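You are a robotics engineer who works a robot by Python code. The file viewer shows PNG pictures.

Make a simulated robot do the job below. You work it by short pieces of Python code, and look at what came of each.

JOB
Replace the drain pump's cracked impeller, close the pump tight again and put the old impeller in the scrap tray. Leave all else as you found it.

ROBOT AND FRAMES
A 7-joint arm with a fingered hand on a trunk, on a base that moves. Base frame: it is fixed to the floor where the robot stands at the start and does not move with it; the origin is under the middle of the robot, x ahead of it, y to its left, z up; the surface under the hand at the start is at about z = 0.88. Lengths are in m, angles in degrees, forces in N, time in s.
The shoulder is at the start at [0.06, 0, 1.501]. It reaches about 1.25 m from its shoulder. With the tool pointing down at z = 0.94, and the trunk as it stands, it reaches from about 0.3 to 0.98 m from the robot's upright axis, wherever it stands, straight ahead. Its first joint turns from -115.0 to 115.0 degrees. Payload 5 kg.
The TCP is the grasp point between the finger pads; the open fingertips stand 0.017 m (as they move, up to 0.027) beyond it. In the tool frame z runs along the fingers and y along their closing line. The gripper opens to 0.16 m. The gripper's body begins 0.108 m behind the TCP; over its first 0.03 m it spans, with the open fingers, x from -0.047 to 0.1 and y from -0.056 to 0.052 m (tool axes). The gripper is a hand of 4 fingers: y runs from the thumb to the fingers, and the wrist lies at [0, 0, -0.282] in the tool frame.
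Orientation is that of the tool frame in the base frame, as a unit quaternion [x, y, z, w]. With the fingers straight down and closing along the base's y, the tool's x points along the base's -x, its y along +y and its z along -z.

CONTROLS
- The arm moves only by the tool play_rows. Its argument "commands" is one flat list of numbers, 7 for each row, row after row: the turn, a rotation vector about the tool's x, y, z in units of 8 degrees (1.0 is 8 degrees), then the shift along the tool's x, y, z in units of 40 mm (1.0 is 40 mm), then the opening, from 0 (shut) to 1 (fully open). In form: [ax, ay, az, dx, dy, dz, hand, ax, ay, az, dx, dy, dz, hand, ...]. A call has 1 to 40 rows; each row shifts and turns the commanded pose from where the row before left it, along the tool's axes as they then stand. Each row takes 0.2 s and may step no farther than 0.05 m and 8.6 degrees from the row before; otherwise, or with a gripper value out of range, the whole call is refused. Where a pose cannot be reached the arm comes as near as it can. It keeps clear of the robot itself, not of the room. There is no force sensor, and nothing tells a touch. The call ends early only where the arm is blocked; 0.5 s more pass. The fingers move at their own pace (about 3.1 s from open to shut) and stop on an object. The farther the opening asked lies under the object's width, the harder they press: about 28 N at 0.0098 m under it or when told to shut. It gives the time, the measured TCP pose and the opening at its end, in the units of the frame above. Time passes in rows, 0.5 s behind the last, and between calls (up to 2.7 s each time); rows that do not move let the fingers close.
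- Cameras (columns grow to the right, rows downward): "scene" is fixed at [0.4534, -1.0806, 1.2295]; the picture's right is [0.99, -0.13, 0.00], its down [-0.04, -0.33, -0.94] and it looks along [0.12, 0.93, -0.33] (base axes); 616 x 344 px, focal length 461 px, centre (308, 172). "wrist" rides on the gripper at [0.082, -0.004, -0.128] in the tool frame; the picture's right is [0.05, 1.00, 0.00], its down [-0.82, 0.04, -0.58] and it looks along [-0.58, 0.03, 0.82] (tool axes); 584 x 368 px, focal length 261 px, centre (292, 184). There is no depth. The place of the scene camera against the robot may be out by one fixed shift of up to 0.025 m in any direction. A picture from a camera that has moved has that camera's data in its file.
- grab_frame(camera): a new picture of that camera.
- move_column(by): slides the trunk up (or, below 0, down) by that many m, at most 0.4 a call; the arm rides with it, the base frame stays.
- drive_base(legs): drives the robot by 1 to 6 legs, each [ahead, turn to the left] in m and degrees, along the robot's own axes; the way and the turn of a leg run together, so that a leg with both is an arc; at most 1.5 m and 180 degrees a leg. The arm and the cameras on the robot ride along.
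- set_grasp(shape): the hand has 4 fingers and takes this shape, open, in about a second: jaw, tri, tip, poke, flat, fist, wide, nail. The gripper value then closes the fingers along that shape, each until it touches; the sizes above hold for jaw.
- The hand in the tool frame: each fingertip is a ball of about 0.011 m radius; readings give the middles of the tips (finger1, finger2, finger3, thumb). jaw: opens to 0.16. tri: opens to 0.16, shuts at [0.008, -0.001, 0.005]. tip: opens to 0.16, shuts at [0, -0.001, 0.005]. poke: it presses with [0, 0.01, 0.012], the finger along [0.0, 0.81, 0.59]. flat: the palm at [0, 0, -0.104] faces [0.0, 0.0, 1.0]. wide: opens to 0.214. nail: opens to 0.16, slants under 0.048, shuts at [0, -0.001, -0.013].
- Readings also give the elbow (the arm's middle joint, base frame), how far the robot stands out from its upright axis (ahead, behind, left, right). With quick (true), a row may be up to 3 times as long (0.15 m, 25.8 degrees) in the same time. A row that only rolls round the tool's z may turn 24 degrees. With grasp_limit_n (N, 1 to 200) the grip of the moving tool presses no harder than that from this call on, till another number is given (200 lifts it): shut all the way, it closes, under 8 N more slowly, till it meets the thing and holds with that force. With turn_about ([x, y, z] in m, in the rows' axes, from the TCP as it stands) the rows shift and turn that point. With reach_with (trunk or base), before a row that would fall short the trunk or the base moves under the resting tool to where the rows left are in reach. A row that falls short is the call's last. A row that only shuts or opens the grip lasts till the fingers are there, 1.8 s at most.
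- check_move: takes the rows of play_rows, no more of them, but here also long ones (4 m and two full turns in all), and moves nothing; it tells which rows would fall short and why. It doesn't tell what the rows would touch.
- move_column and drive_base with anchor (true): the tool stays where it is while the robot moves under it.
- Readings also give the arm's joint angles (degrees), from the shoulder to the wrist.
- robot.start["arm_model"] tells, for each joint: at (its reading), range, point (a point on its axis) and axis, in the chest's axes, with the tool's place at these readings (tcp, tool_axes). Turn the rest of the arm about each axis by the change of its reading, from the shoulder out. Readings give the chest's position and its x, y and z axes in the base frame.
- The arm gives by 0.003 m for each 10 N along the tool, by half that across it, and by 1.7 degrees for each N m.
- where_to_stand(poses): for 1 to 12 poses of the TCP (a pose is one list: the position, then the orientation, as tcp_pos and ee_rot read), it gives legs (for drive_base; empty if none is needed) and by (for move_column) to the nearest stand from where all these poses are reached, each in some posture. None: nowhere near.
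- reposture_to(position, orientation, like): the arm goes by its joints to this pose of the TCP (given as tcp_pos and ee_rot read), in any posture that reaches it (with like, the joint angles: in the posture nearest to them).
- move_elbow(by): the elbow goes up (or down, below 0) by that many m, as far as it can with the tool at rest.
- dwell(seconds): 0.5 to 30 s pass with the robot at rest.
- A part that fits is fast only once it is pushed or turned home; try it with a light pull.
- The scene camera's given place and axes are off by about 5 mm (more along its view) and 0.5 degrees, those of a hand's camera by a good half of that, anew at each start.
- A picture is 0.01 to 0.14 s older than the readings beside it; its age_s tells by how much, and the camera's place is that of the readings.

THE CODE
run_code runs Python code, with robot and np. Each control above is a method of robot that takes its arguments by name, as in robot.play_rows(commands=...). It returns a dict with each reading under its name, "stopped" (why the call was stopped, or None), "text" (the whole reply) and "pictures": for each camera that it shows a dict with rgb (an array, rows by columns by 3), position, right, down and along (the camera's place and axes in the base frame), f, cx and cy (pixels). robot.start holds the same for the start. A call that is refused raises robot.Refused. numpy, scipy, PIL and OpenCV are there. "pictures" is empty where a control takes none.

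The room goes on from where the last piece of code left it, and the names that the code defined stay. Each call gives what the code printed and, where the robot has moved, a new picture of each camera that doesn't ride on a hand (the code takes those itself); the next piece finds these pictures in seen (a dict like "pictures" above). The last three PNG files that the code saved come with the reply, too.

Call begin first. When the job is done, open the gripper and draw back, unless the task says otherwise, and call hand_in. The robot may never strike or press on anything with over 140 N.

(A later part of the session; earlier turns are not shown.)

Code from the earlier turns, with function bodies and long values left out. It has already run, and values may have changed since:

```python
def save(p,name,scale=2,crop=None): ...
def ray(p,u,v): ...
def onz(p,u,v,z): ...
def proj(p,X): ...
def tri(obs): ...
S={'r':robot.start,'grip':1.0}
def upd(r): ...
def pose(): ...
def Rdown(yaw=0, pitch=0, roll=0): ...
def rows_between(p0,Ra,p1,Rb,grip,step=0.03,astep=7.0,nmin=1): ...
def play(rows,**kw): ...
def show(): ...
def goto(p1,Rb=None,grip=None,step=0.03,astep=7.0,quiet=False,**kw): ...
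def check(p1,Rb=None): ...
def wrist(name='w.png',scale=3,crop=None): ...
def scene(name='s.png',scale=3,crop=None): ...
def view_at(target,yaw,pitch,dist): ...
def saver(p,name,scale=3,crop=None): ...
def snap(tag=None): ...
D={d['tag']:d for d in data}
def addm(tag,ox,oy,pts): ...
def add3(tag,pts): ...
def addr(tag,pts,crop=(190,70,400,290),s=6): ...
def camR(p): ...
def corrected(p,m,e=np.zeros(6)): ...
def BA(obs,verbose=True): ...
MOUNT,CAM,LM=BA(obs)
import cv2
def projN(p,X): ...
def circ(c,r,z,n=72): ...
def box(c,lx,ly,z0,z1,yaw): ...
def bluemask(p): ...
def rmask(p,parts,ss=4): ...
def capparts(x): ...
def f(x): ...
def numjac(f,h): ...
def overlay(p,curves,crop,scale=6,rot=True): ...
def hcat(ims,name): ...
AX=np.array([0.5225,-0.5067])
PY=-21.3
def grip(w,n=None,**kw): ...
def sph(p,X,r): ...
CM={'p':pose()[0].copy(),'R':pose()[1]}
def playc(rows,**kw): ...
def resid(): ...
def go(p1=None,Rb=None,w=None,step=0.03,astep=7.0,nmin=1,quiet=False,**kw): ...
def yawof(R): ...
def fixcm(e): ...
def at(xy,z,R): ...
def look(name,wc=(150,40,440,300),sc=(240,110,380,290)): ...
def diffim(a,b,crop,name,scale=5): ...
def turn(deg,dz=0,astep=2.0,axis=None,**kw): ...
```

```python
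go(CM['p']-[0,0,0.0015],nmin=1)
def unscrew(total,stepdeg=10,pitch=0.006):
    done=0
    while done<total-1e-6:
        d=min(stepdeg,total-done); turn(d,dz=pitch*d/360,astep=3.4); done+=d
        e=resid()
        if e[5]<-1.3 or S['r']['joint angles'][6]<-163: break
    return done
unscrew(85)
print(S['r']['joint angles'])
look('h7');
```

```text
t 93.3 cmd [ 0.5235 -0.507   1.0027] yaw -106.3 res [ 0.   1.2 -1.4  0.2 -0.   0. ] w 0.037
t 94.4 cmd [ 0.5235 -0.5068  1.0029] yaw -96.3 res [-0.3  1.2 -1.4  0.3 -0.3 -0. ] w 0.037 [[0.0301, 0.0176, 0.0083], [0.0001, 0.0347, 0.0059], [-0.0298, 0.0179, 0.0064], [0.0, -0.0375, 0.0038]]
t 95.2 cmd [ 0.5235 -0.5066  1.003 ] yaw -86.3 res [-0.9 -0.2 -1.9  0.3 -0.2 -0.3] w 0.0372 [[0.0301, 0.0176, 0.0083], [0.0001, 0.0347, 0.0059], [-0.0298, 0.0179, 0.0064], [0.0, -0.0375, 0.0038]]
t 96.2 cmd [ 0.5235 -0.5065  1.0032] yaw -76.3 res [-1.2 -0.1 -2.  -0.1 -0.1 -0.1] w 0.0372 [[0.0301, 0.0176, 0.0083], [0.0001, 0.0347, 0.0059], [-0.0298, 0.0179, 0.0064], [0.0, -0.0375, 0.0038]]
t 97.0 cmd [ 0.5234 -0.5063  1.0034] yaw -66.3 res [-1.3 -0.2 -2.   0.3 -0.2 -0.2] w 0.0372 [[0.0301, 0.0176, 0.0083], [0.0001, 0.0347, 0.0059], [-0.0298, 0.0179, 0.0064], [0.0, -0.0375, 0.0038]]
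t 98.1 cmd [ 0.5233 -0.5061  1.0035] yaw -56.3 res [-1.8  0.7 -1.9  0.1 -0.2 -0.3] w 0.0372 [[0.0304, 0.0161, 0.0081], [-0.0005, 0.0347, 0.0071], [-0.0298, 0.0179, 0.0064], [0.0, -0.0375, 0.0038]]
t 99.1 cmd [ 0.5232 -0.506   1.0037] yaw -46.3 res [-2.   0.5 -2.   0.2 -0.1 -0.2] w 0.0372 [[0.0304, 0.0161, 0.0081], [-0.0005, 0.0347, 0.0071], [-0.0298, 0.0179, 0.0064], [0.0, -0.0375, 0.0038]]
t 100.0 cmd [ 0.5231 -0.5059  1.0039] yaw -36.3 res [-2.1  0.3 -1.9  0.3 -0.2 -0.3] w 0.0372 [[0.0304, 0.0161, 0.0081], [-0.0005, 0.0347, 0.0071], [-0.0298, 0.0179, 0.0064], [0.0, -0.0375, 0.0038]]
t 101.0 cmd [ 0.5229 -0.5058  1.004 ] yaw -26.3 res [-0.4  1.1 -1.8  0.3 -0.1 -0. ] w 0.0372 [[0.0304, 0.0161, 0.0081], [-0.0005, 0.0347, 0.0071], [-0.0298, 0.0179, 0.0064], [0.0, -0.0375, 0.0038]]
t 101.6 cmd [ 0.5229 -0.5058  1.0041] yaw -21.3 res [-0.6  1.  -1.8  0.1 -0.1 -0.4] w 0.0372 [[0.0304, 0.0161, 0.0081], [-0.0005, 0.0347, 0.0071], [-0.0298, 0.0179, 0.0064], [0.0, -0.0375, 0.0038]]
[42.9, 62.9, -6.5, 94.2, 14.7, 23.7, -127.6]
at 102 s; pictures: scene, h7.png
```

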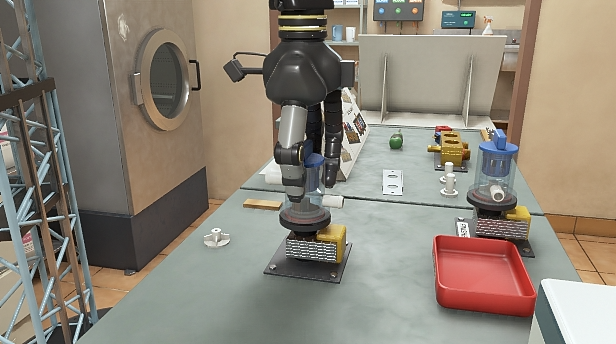

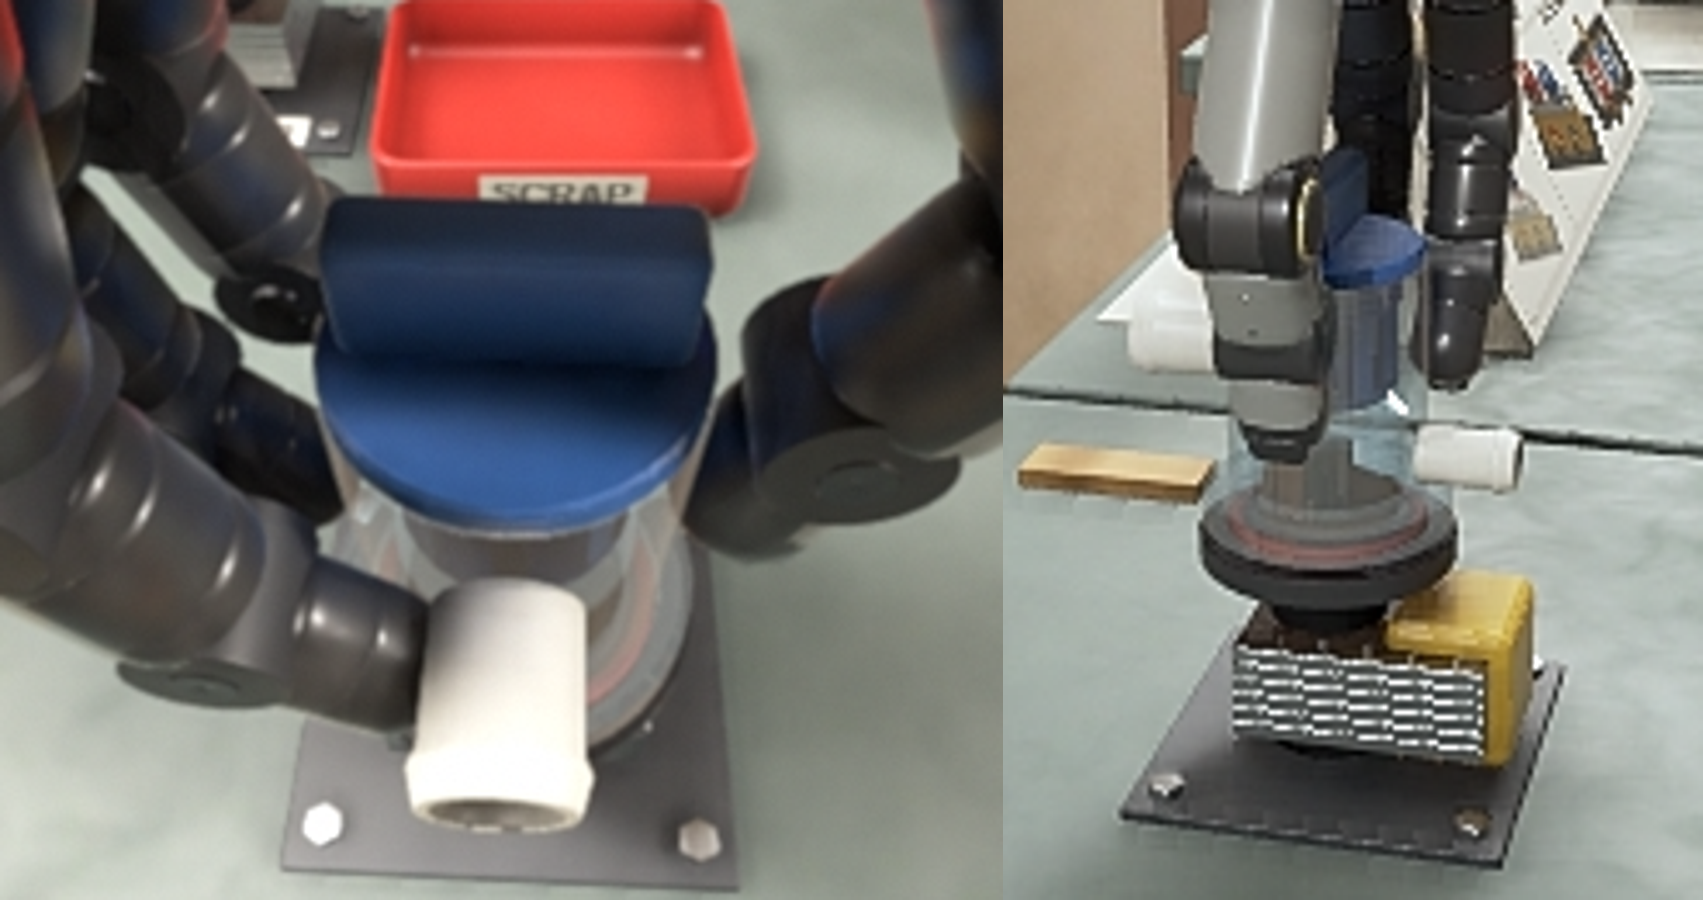

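```python
TOTAL=180
def regrip(dyaw,z,limit=20,name=None):
    go(w=0.145,nmin=2,quiet=True)
    if S['r']['width']<0.135: go(w=0.145,nmin=2,quiet=True)
    assert S['r']['width']>0.135
    y=yawof(CM['R'])+dyaw
    n=int(np.ceil(abs(dyaw)/90))
    y0=yawof(CM['R'])
    for i in range(1,n+1):
        Rn=Rdown(y0+dyaw*i/n); go(at(AX,z,Rn),Rn,astep=8,quiet=(i<n))
    if name: look(name)
    go(w=0.07,nmin=1,quiet=True)
    r=go(w=0.0,nmin=3,grasp_limit_n=limit); print(r['fingertips'],r['joint angles'])
go(CM['p']-[0,0,0.002],nmin=1)
regrip(-180,1.0005,name='h8')
look('h9');
```

```text
t 101.9 cmd [ 0.5229 -0.5058  1.0021] yaw -21.3 res [-0.6  1.  -0.   0.1 -0.1 -0.3] w 0.0372
t 110.7 cmd [ 0.5221 -0.5076  1.0005] yaw -201.3 res [-0.1 -0.2  0.9  0.2 -0.   0.1] w 0.1458
t 115.2 cmd [ 0.5221 -0.5076  1.0005] yaw -201.3 res [-1.   0.2  2.6  0.1 -0.1 -0. ] w 0.0423
[[0.0295, 0.0211, 0.0055], [-0.0008, 0.0375, 0.0067], [-0.0296, 0.0214, 0.0067], [-0.0003, -0.0407, 0.0049]] [20.0, 72.4, -39.3, 93.8, 67.4, 41.1, 16.3]
at 115 s; pictures: scene, h8.png, h9.png
```

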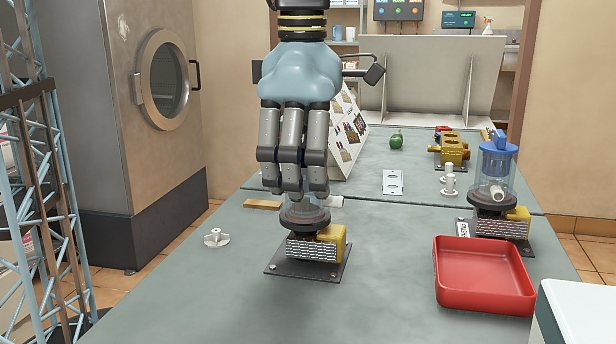

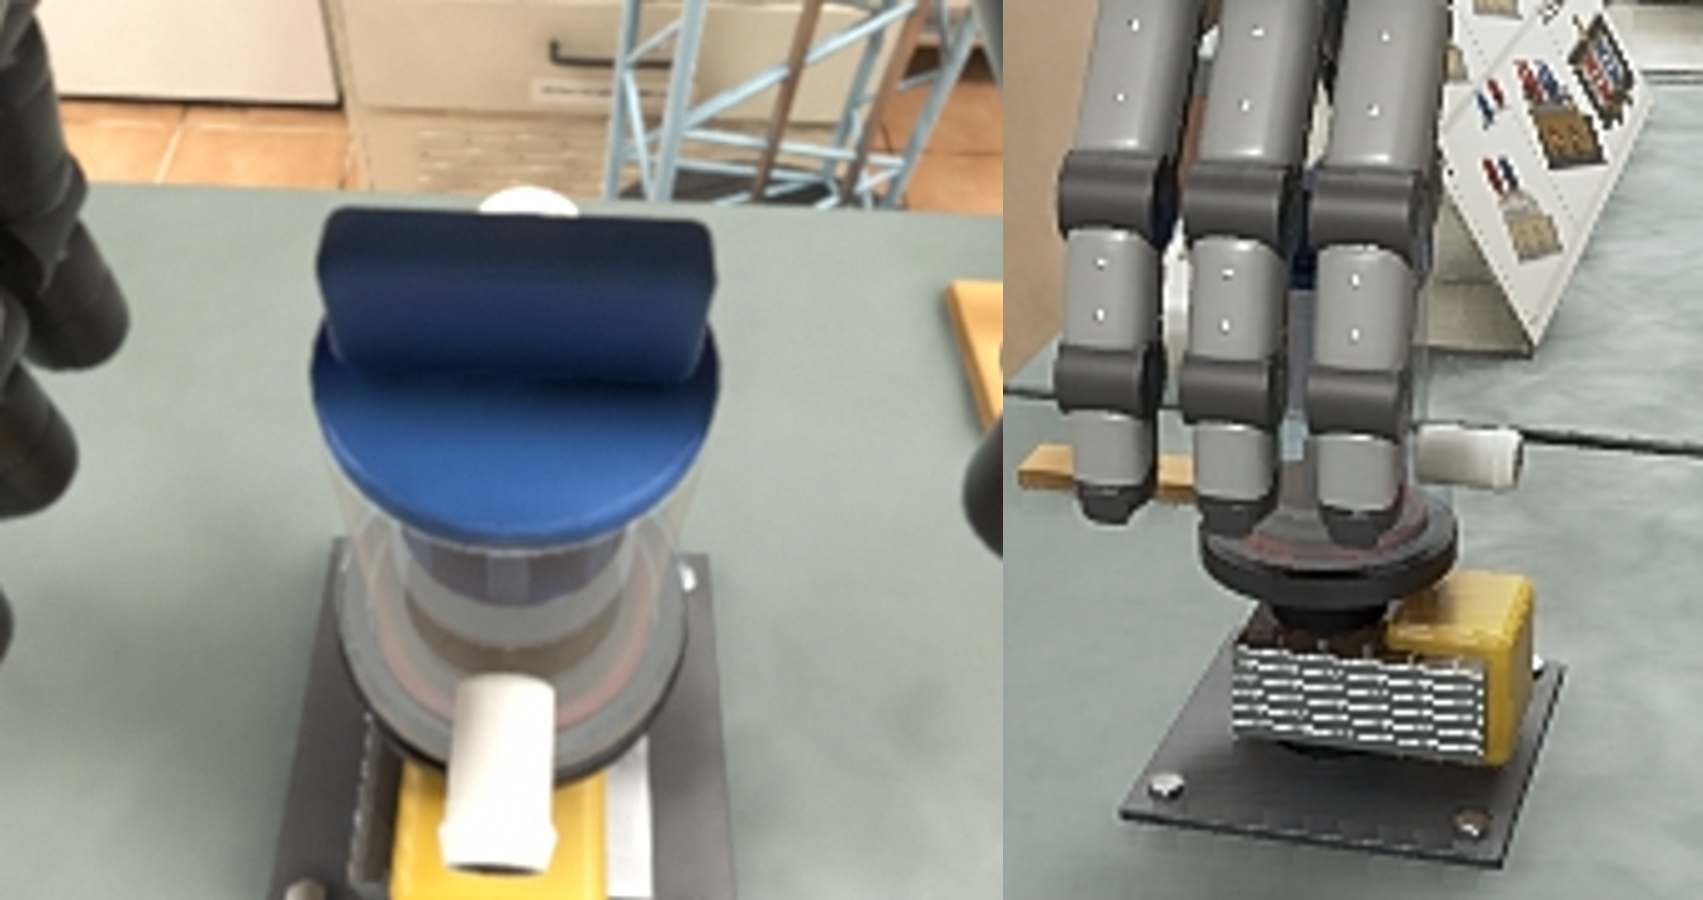

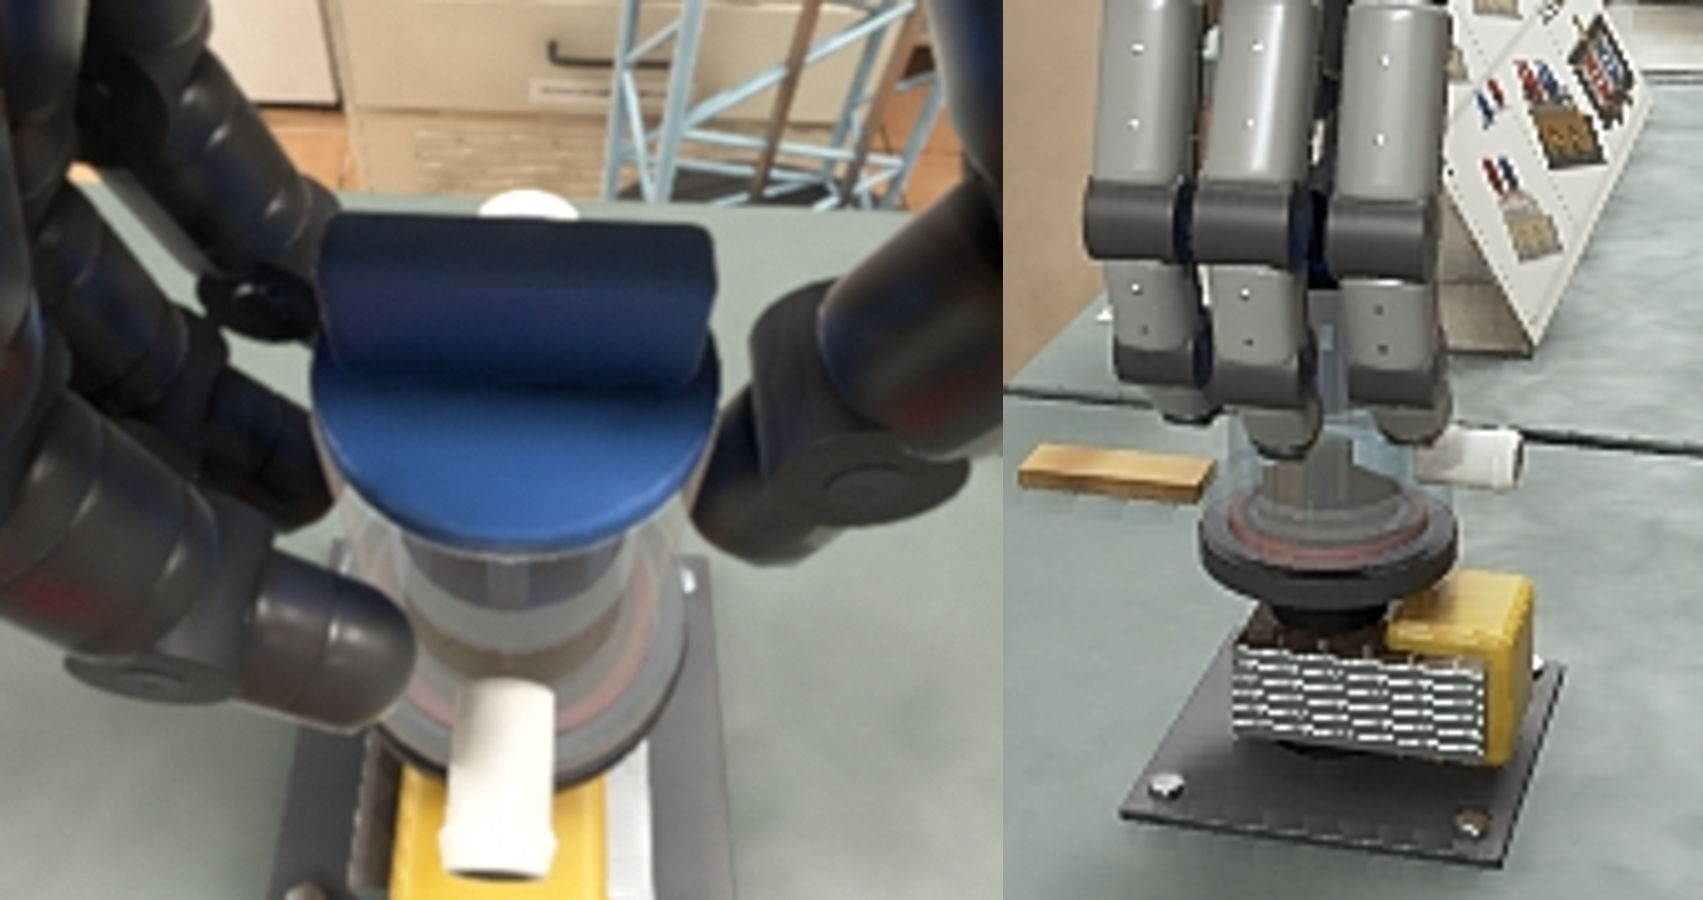

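```python
go(nmin=3)
go(CM['p']+[0,0,0.004],nmin=1)
def unscrew(total,stepdeg=15,pitch=0.005):
    global TOTAL
    done=0; z0=resid()[2]
    while done<total-1e-6:
        d=min(stepdeg,total-done); turn(d,dz=pitch*d/360,astep=4); done+=d; TOTAL+=d
        e=resid()
        if e[5]<-1.3 or S['r']['joint angles'][6]<-160 or e[2]>z0+1.8: break
    print('TOTAL',TOTAL)
unscrew(180)
look('h10');
```

```text
t 116.3 cmd [ 0.5221 -0.5076  1.0005] yaw -201.3 res [-2.   1.2  1.6  0.1 -0.1  0.1] w 0.0393
t 116.8 cmd [ 0.5221 -0.5076  1.0045] yaw -201.3 res [-2.   1.2 -2.   0.2 -0.   0.1] w 0.0394
t 118.1 cmd [ 0.5224 -0.5077  1.0047] yaw -186.3 res [-0.9  1.   1.9  0.1 -0.   0.2] w 0.0391 [[0.0298, 0.02, 0.0075], [-0.0009, 0.0346, 0.006], [-0.0304, 0.0169, 0.0063], [0.0, -0.0383, 0.0033]]
TOTAL 195
at 118 s; pictures: scene, h10.png
```

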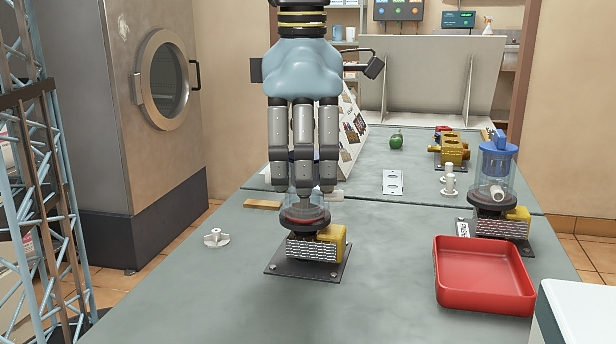

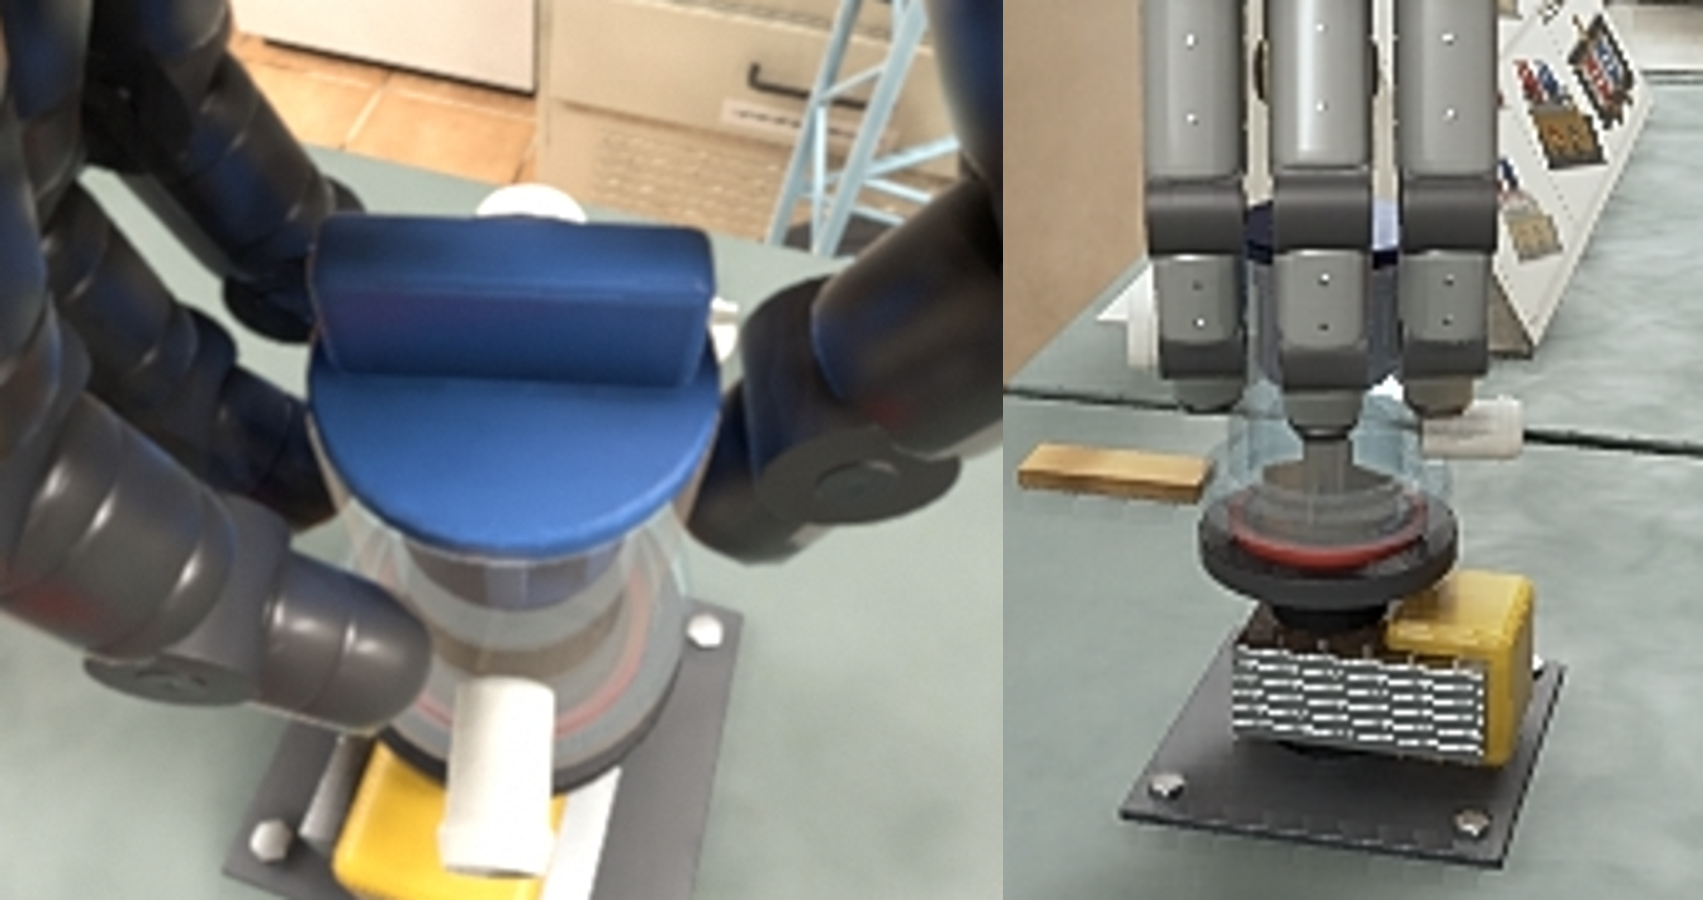

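```python
go(CM['p']+[0,0,0.012],step=0.003)
look('h11')
go(CM['p']+[0,0,0.04],step=0.006)
look('h12',wc=(150,0,440,300));
print(S['r']['fingertips'])
```

```text
t 119.5 cmd [ 0.5224 -0.5077  1.0167] yaw -186.3 res [-1.   0.5  2.5  0.1 -0.1 -0. ] w 0.0389
t 121.2 cmd [ 0.5224 -0.5077  1.0567] yaw -186.3 res [-1.3  0.4  3.8  0.1 -0.1 -0. ] w 0.0389
[[0.0295, 0.02, 0.006], [-0.0009, 0.0346, 0.006], [-0.0304, 0.0169, 0.0063], [0.0, -0.0383, 0.0033]]
at 121 s; pictures: scene, h11.png, h12.png
```

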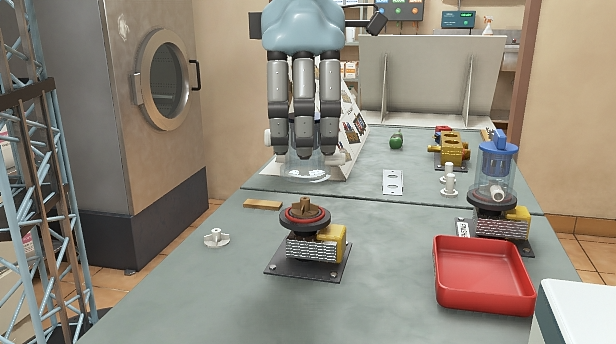

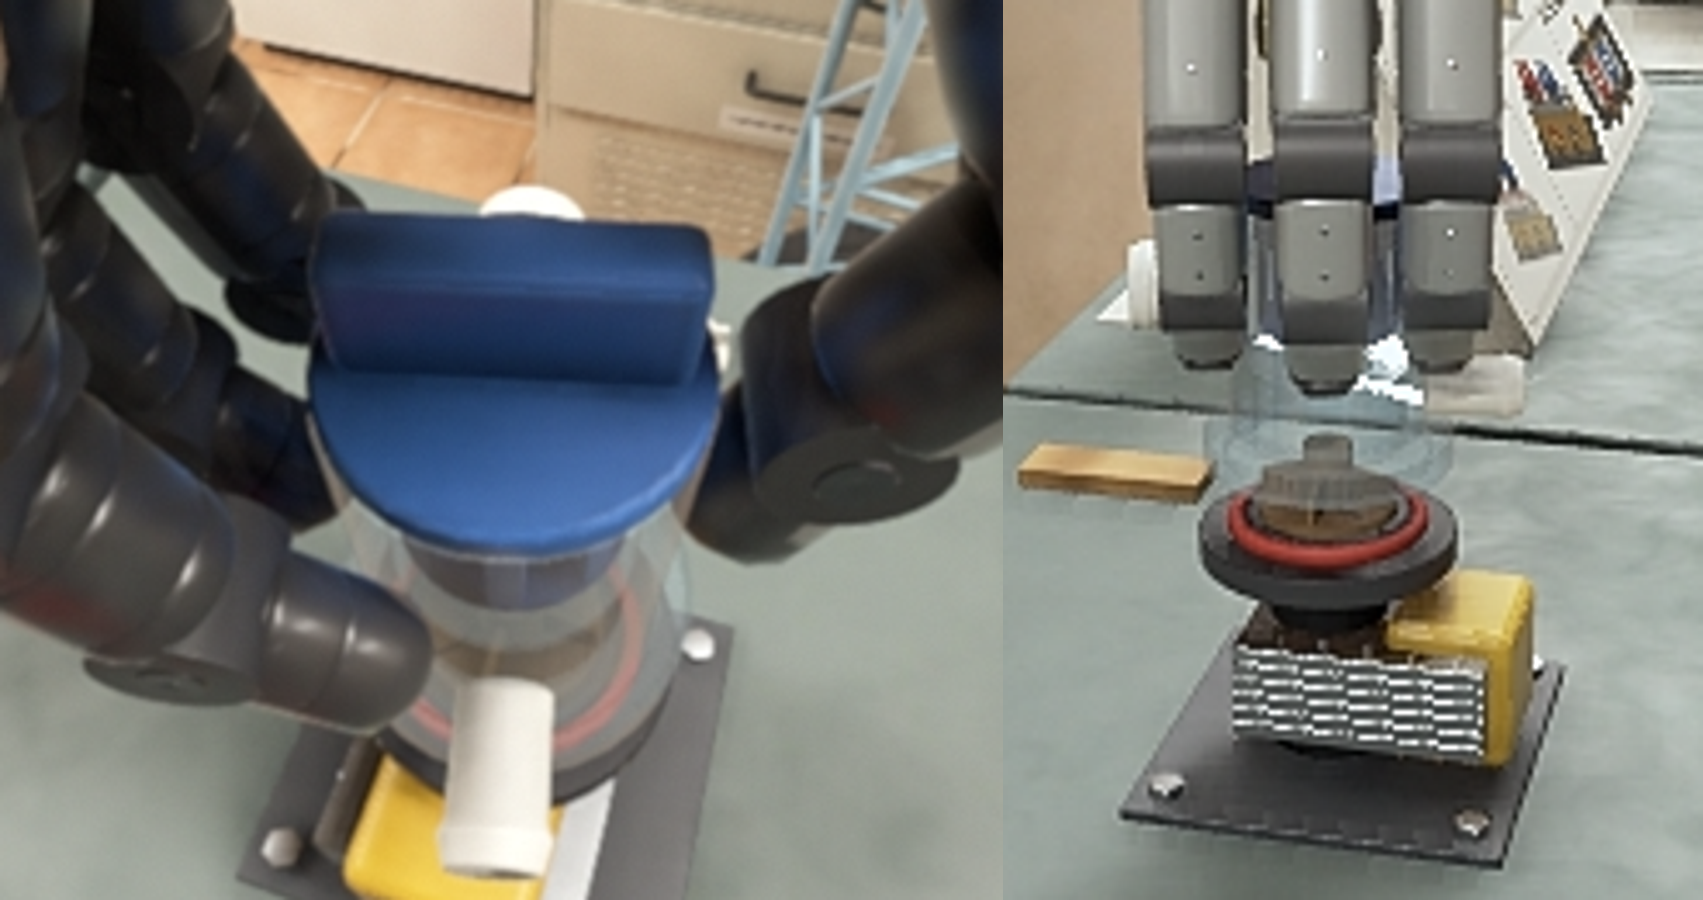

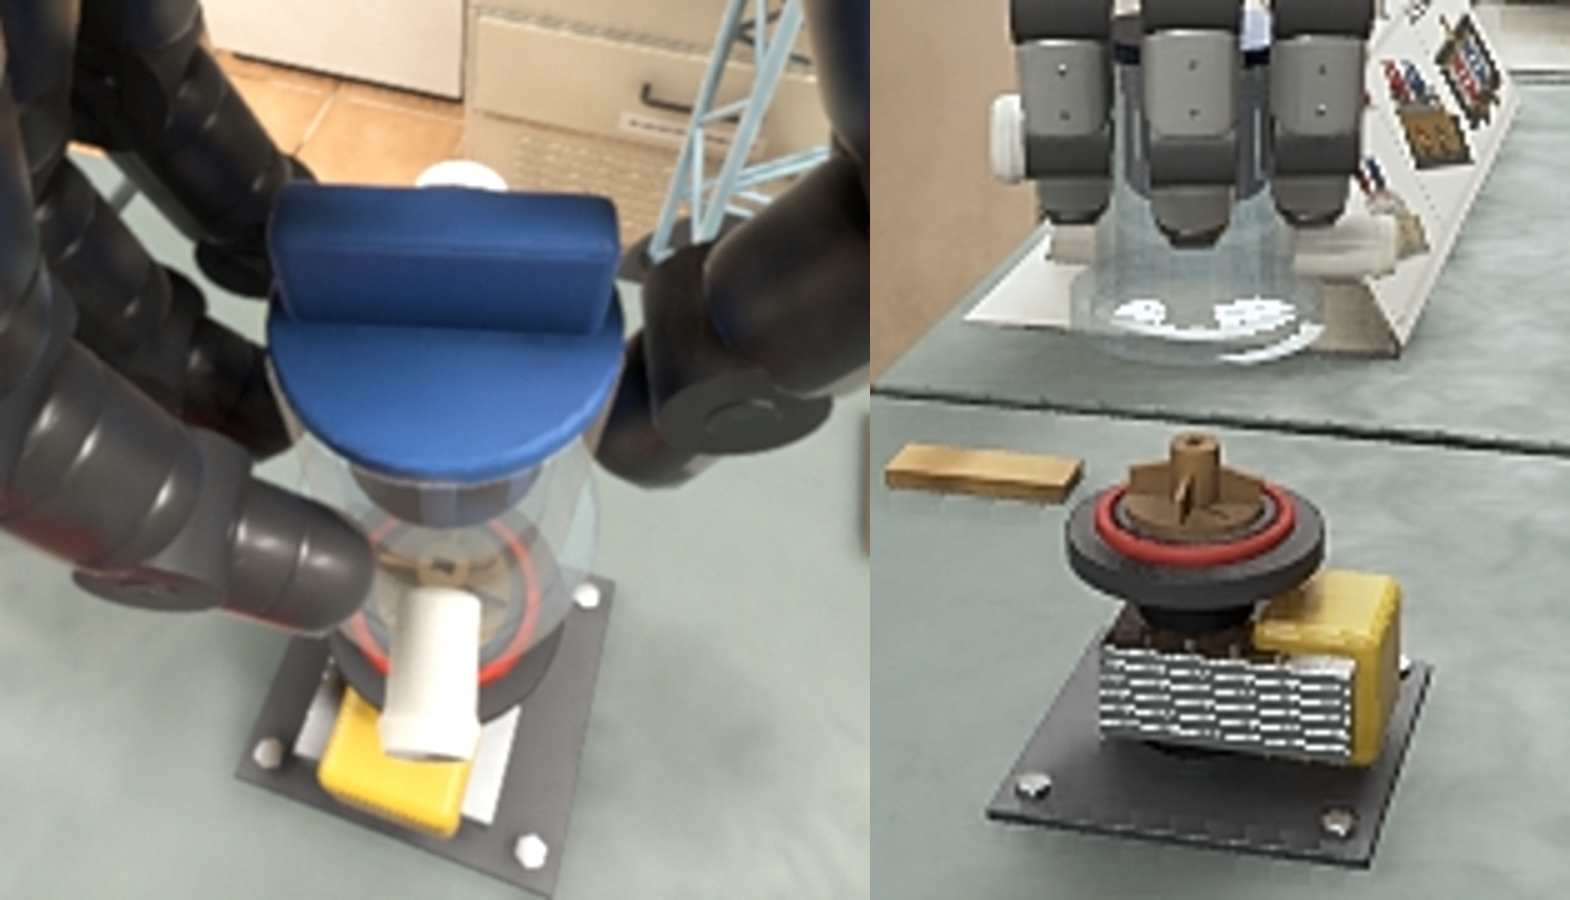

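```python
q=CAM['w1']
print('seam L',onz(q,1335/3,30/3,0.88),onz(q,925/3,665/3,0.88),'seam R',onz(q,425/3,5/3,0.88),onz(q,395/3,400/3,0.88))
def sync(rot=True):
    e=resid()
    if not rot: e[3:]=0
    fixcm(e)
sync(False)
HP=np.array([0.675,-0.395])
Rc=CM['R']
go(at(AX,1.08,Rc))
go(at(HP,1.08,Rc),step=0.02)
go(at(HP,0.95,Rc),step=0.015)
look('p0',wc=(150,0,440,300),sc=(310,110,450,290));
```

```text
seam L [ 0.4312 -0.2154  0.88  ] [ 0.9394 -0.4111  0.88  ] seam R [ 0.443  -0.7355  0.88  ] [ 0.6881 -0.8266  0.88  ]
t 122.1 cmd [ 0.5224 -0.5077  1.08  ] yaw -186.3 res [ 0.6 -0.8 -2.4  0.1 -0.1 -0. ] w 0.0389
t 124.4 cmd [ 0.6749 -0.396   1.08  ] yaw -186.3 res [-0.8 -1.1 -1.4  0.  -0.  -0. ] w 0.039
t 126.7 cmd [ 0.6749 -0.396   0.95  ] yaw -186.3 res [-1.1  0.4 -1.4  0.1 -0.1 -0. ] w 0.039
at 127 s; pictures: scene, p0.png
```

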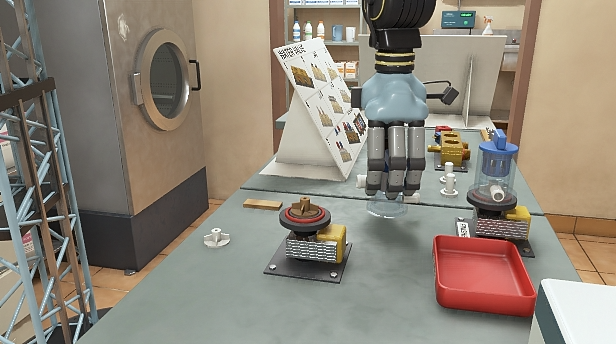

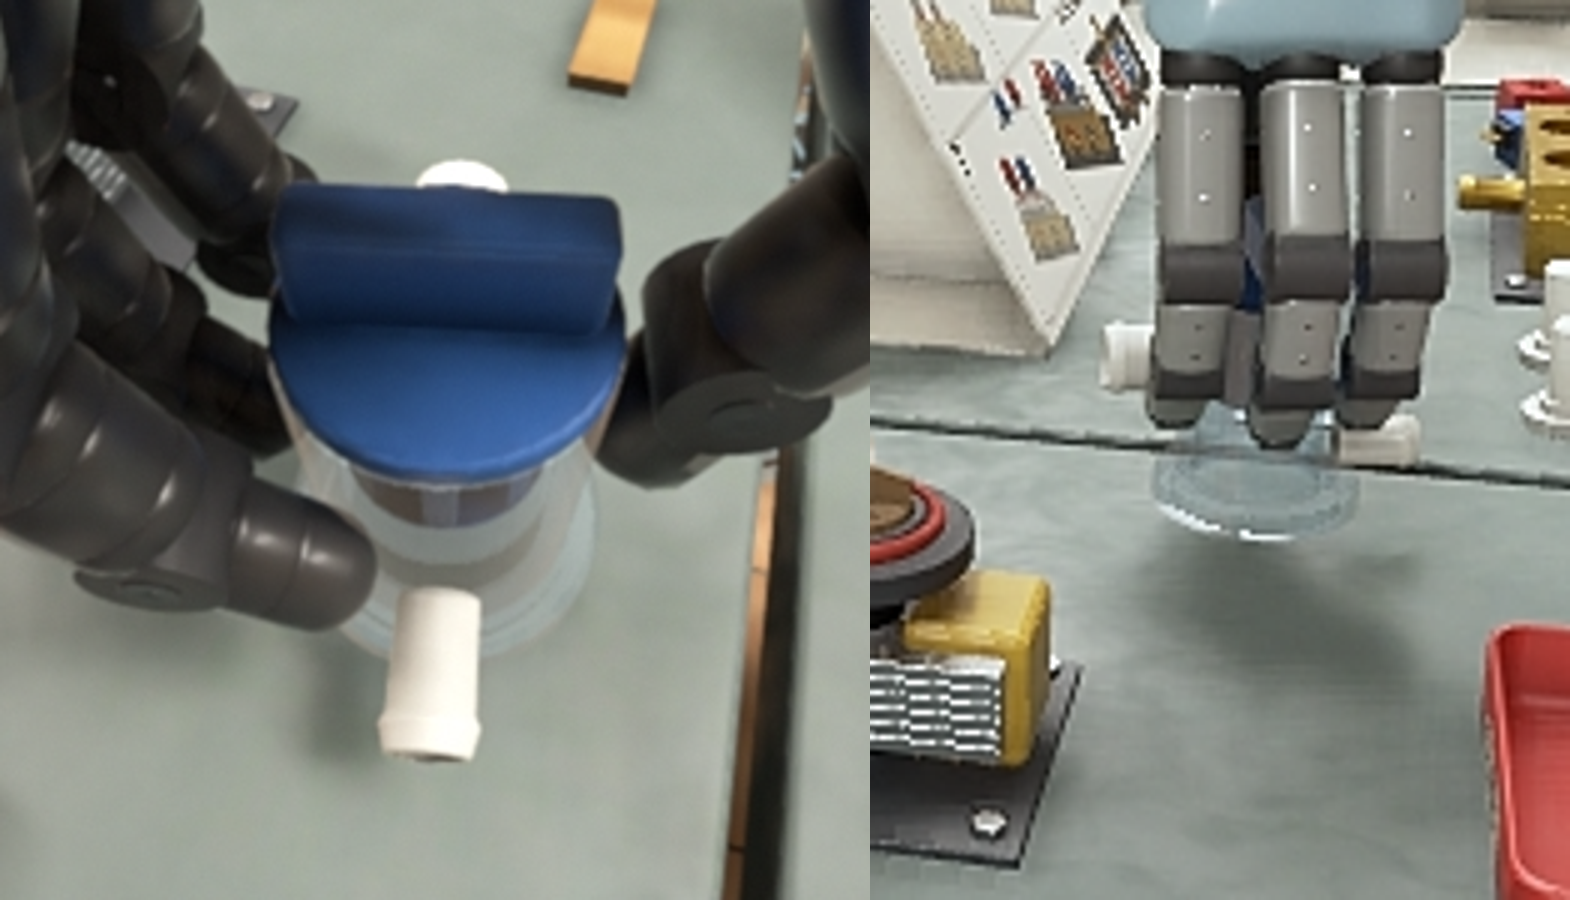

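```python
def track(a,b,box,m=8):
    # sub-pixel shift of the patch box (x0,y0,x1,y1) from picture a to b
    A=cv2.cvtColor(a['rgb'],cv2.COLOR_RGB2GRAY).astype(np.float32);B=cv2.cvtColor(b['rgb'],cv2.COLOR_RGB2GRAY).astype(np.float32)
    x0,y0,x1,y1=box;k=8
    T=cv2.resize(A[y0:y1,x0:x1],None,fx=k,fy=k,interpolation=cv2.INTER_CUBIC)
    I=cv2.resize(B[max(0,y0-m):y1+m,max(0,x0-m):x1+m],None,fx=k,fy=k,interpolation=cv2.INTER_CUBIC)
    r=cv2.matchTemplate(I,T,cv2.TM_CCOEFF_NORMED);_,mx,_,l=cv2.minMaxLoc(r)
    return np.array([l[0]/k-min(m,x0),l[1]/k-min(m,y0)]),round(mx,2)
go([*CM['p'][:2],0.938],step=0.004)
prev=scene(None)
for i in range(7):
    go(CM['p']-[0,0,0.002],nmin=1)
    s_=scene(None); d,c=track(prev,s_,(368,150,420,185)); prev=s_
    print('   z',S['r']['tcp_pos'][2],'hand moved px',d,c)
    if d[1]<0.55: break
look('p1',wc=(150,0,440,300),sc=(310,110,450,290));
```

```text
t 127.7 cmd [ 0.6749 -0.396   0.938 ] yaw -186.3 res [ 1.6  1.3 -1.9  0.1 -0.1 -0. ] w 0.039
t 128.1 cmd [ 0.6749 -0.396   0.936 ] yaw -186.3 res [ 0.3 -0.8 -0.5  0.1 -0.1 -0. ] w 0.039
   z 0.9355 hand moved px [0.125 1.375] 0.98
t 128.5 cmd [ 0.6749 -0.396   0.934 ] yaw -186.3 res [ 0.1  0.4 -1.3  0.1 -0.1 -0. ] w 0.039
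   z 0.9327 hand moved px [-0.375  1.25 ] 0.97
t 129.0 cmd [ 0.6749 -0.396   0.932 ] yaw -186.3 res [-0.2 -0.8 -2.1  0.1 -0.1 -0. ] w 0.039
   z 0.9299 hand moved px [-0.125  0.875] 0.98
t 129.4 cmd [ 0.6749 -0.396   0.93  ] yaw -186.3 res [-0.3 -0.9 -0.6  0.1 -0.2 -0. ] w 0.0387
   z 0.9294 hand moved px [-0.125  0.25 ] 0.98
at 129 s; pictures: scene, p1.png
```

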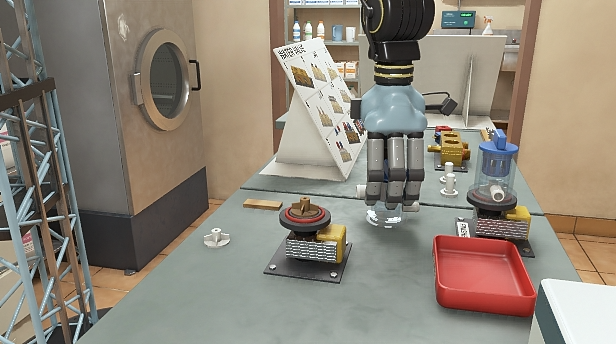

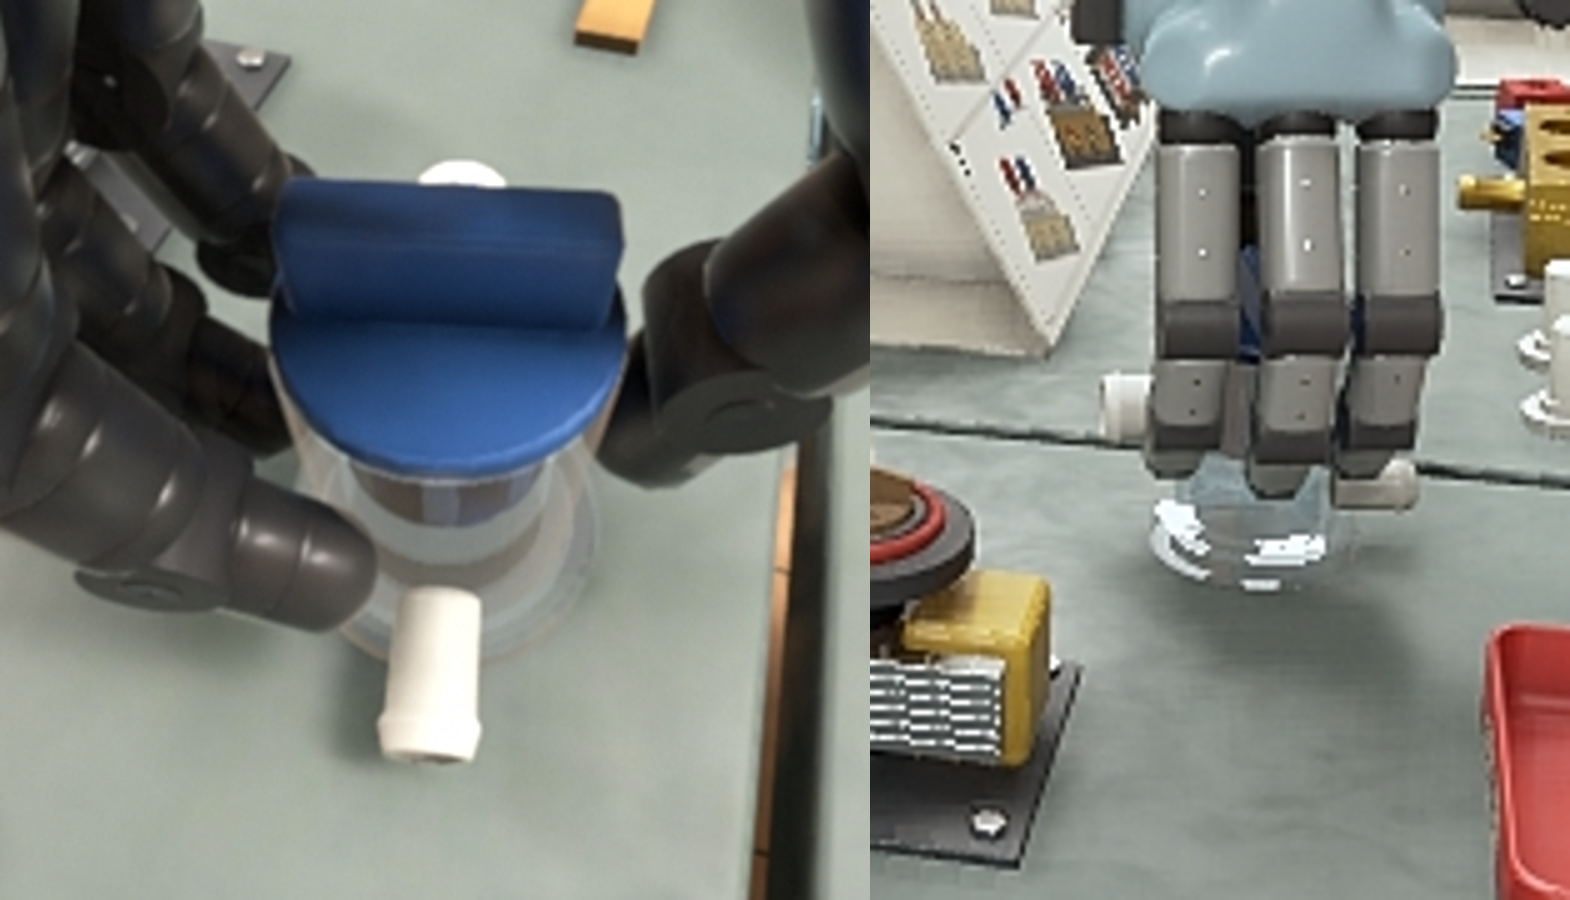

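```python
go(CM['p']+[0,0,0.001],nmin=1)
go(w=0.10,nmin=2)
look('p2',wc=(150,0,440,300),sc=(310,110,450,290))
go([*CM['p'][:2],1.07],step=0.015)
def snapw(tag):
    p=wrist(None); p['tcp']=pose(); p['tag']=tag; p['cm']=dict(CM); p['tips']=S['r']['fingertips']; D[tag]=p; return p
def crop_at(p,X,half=45,scale=10,rot=True,curves=[],q=None):
    q=q or corrected(p,MOUNT); u,v=proj(q,X); c=(int(u-half),int(v-half),int(u-half)+2*half,int(v-half)+2*half)
    return overlay(q,curves,c,scale,rot),c
R=Rdown(PY-180)
go(np.array([*AX,1.03])+R.apply([-0.03,0,0]),R)
p=snapw('o1'); im1,c1=crop_at(p,[*AX,0.96],70,7)
R=Rdown(PY-90)
go(np.array([*AX,1.02])+R.apply([-0.0,0,0]),R)
p=snapw('o2'); im2,c2=crop_at(p,[*AX,0.96],70,7)
hcat([im1,im2],'o.png'); print(c1,c2)
```

```text
t 129.9 cmd [ 0.6749 -0.396   0.931 ] yaw -186.3 res [ 0.2 -1.1 -1.6  0.1 -0.2 -0. ] w 0.0387
t 132.2 cmd [ 0.6749 -0.396   0.931 ] yaw -186.3 res [ 1.1  0.9 -1.2  0.1 -0.1 -0. ] w 0.1005
t 134.7 cmd [ 0.6749 -0.396   1.07  ] yaw -186.3 res [ 0.9  1.5 -0.6 -0.  -0.1 -0. ] w 0.1
t 136.6 cmd [ 0.4945 -0.4958  1.03  ] yaw -201.3 res [ 1.9  2.9 -1.2  0.2 -0.3  0.2] w 0.1
t 139.7 cmd [ 0.5225 -0.5067  1.02  ] yaw -111.3 res [ 0.5  0.8 -2.4  0.1  0.1 -0. ] w 0.1
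(229, 8, 369, 148) (221, 54, 361, 194)
at 140 s; pictures: scene, p2.png, o.png
```

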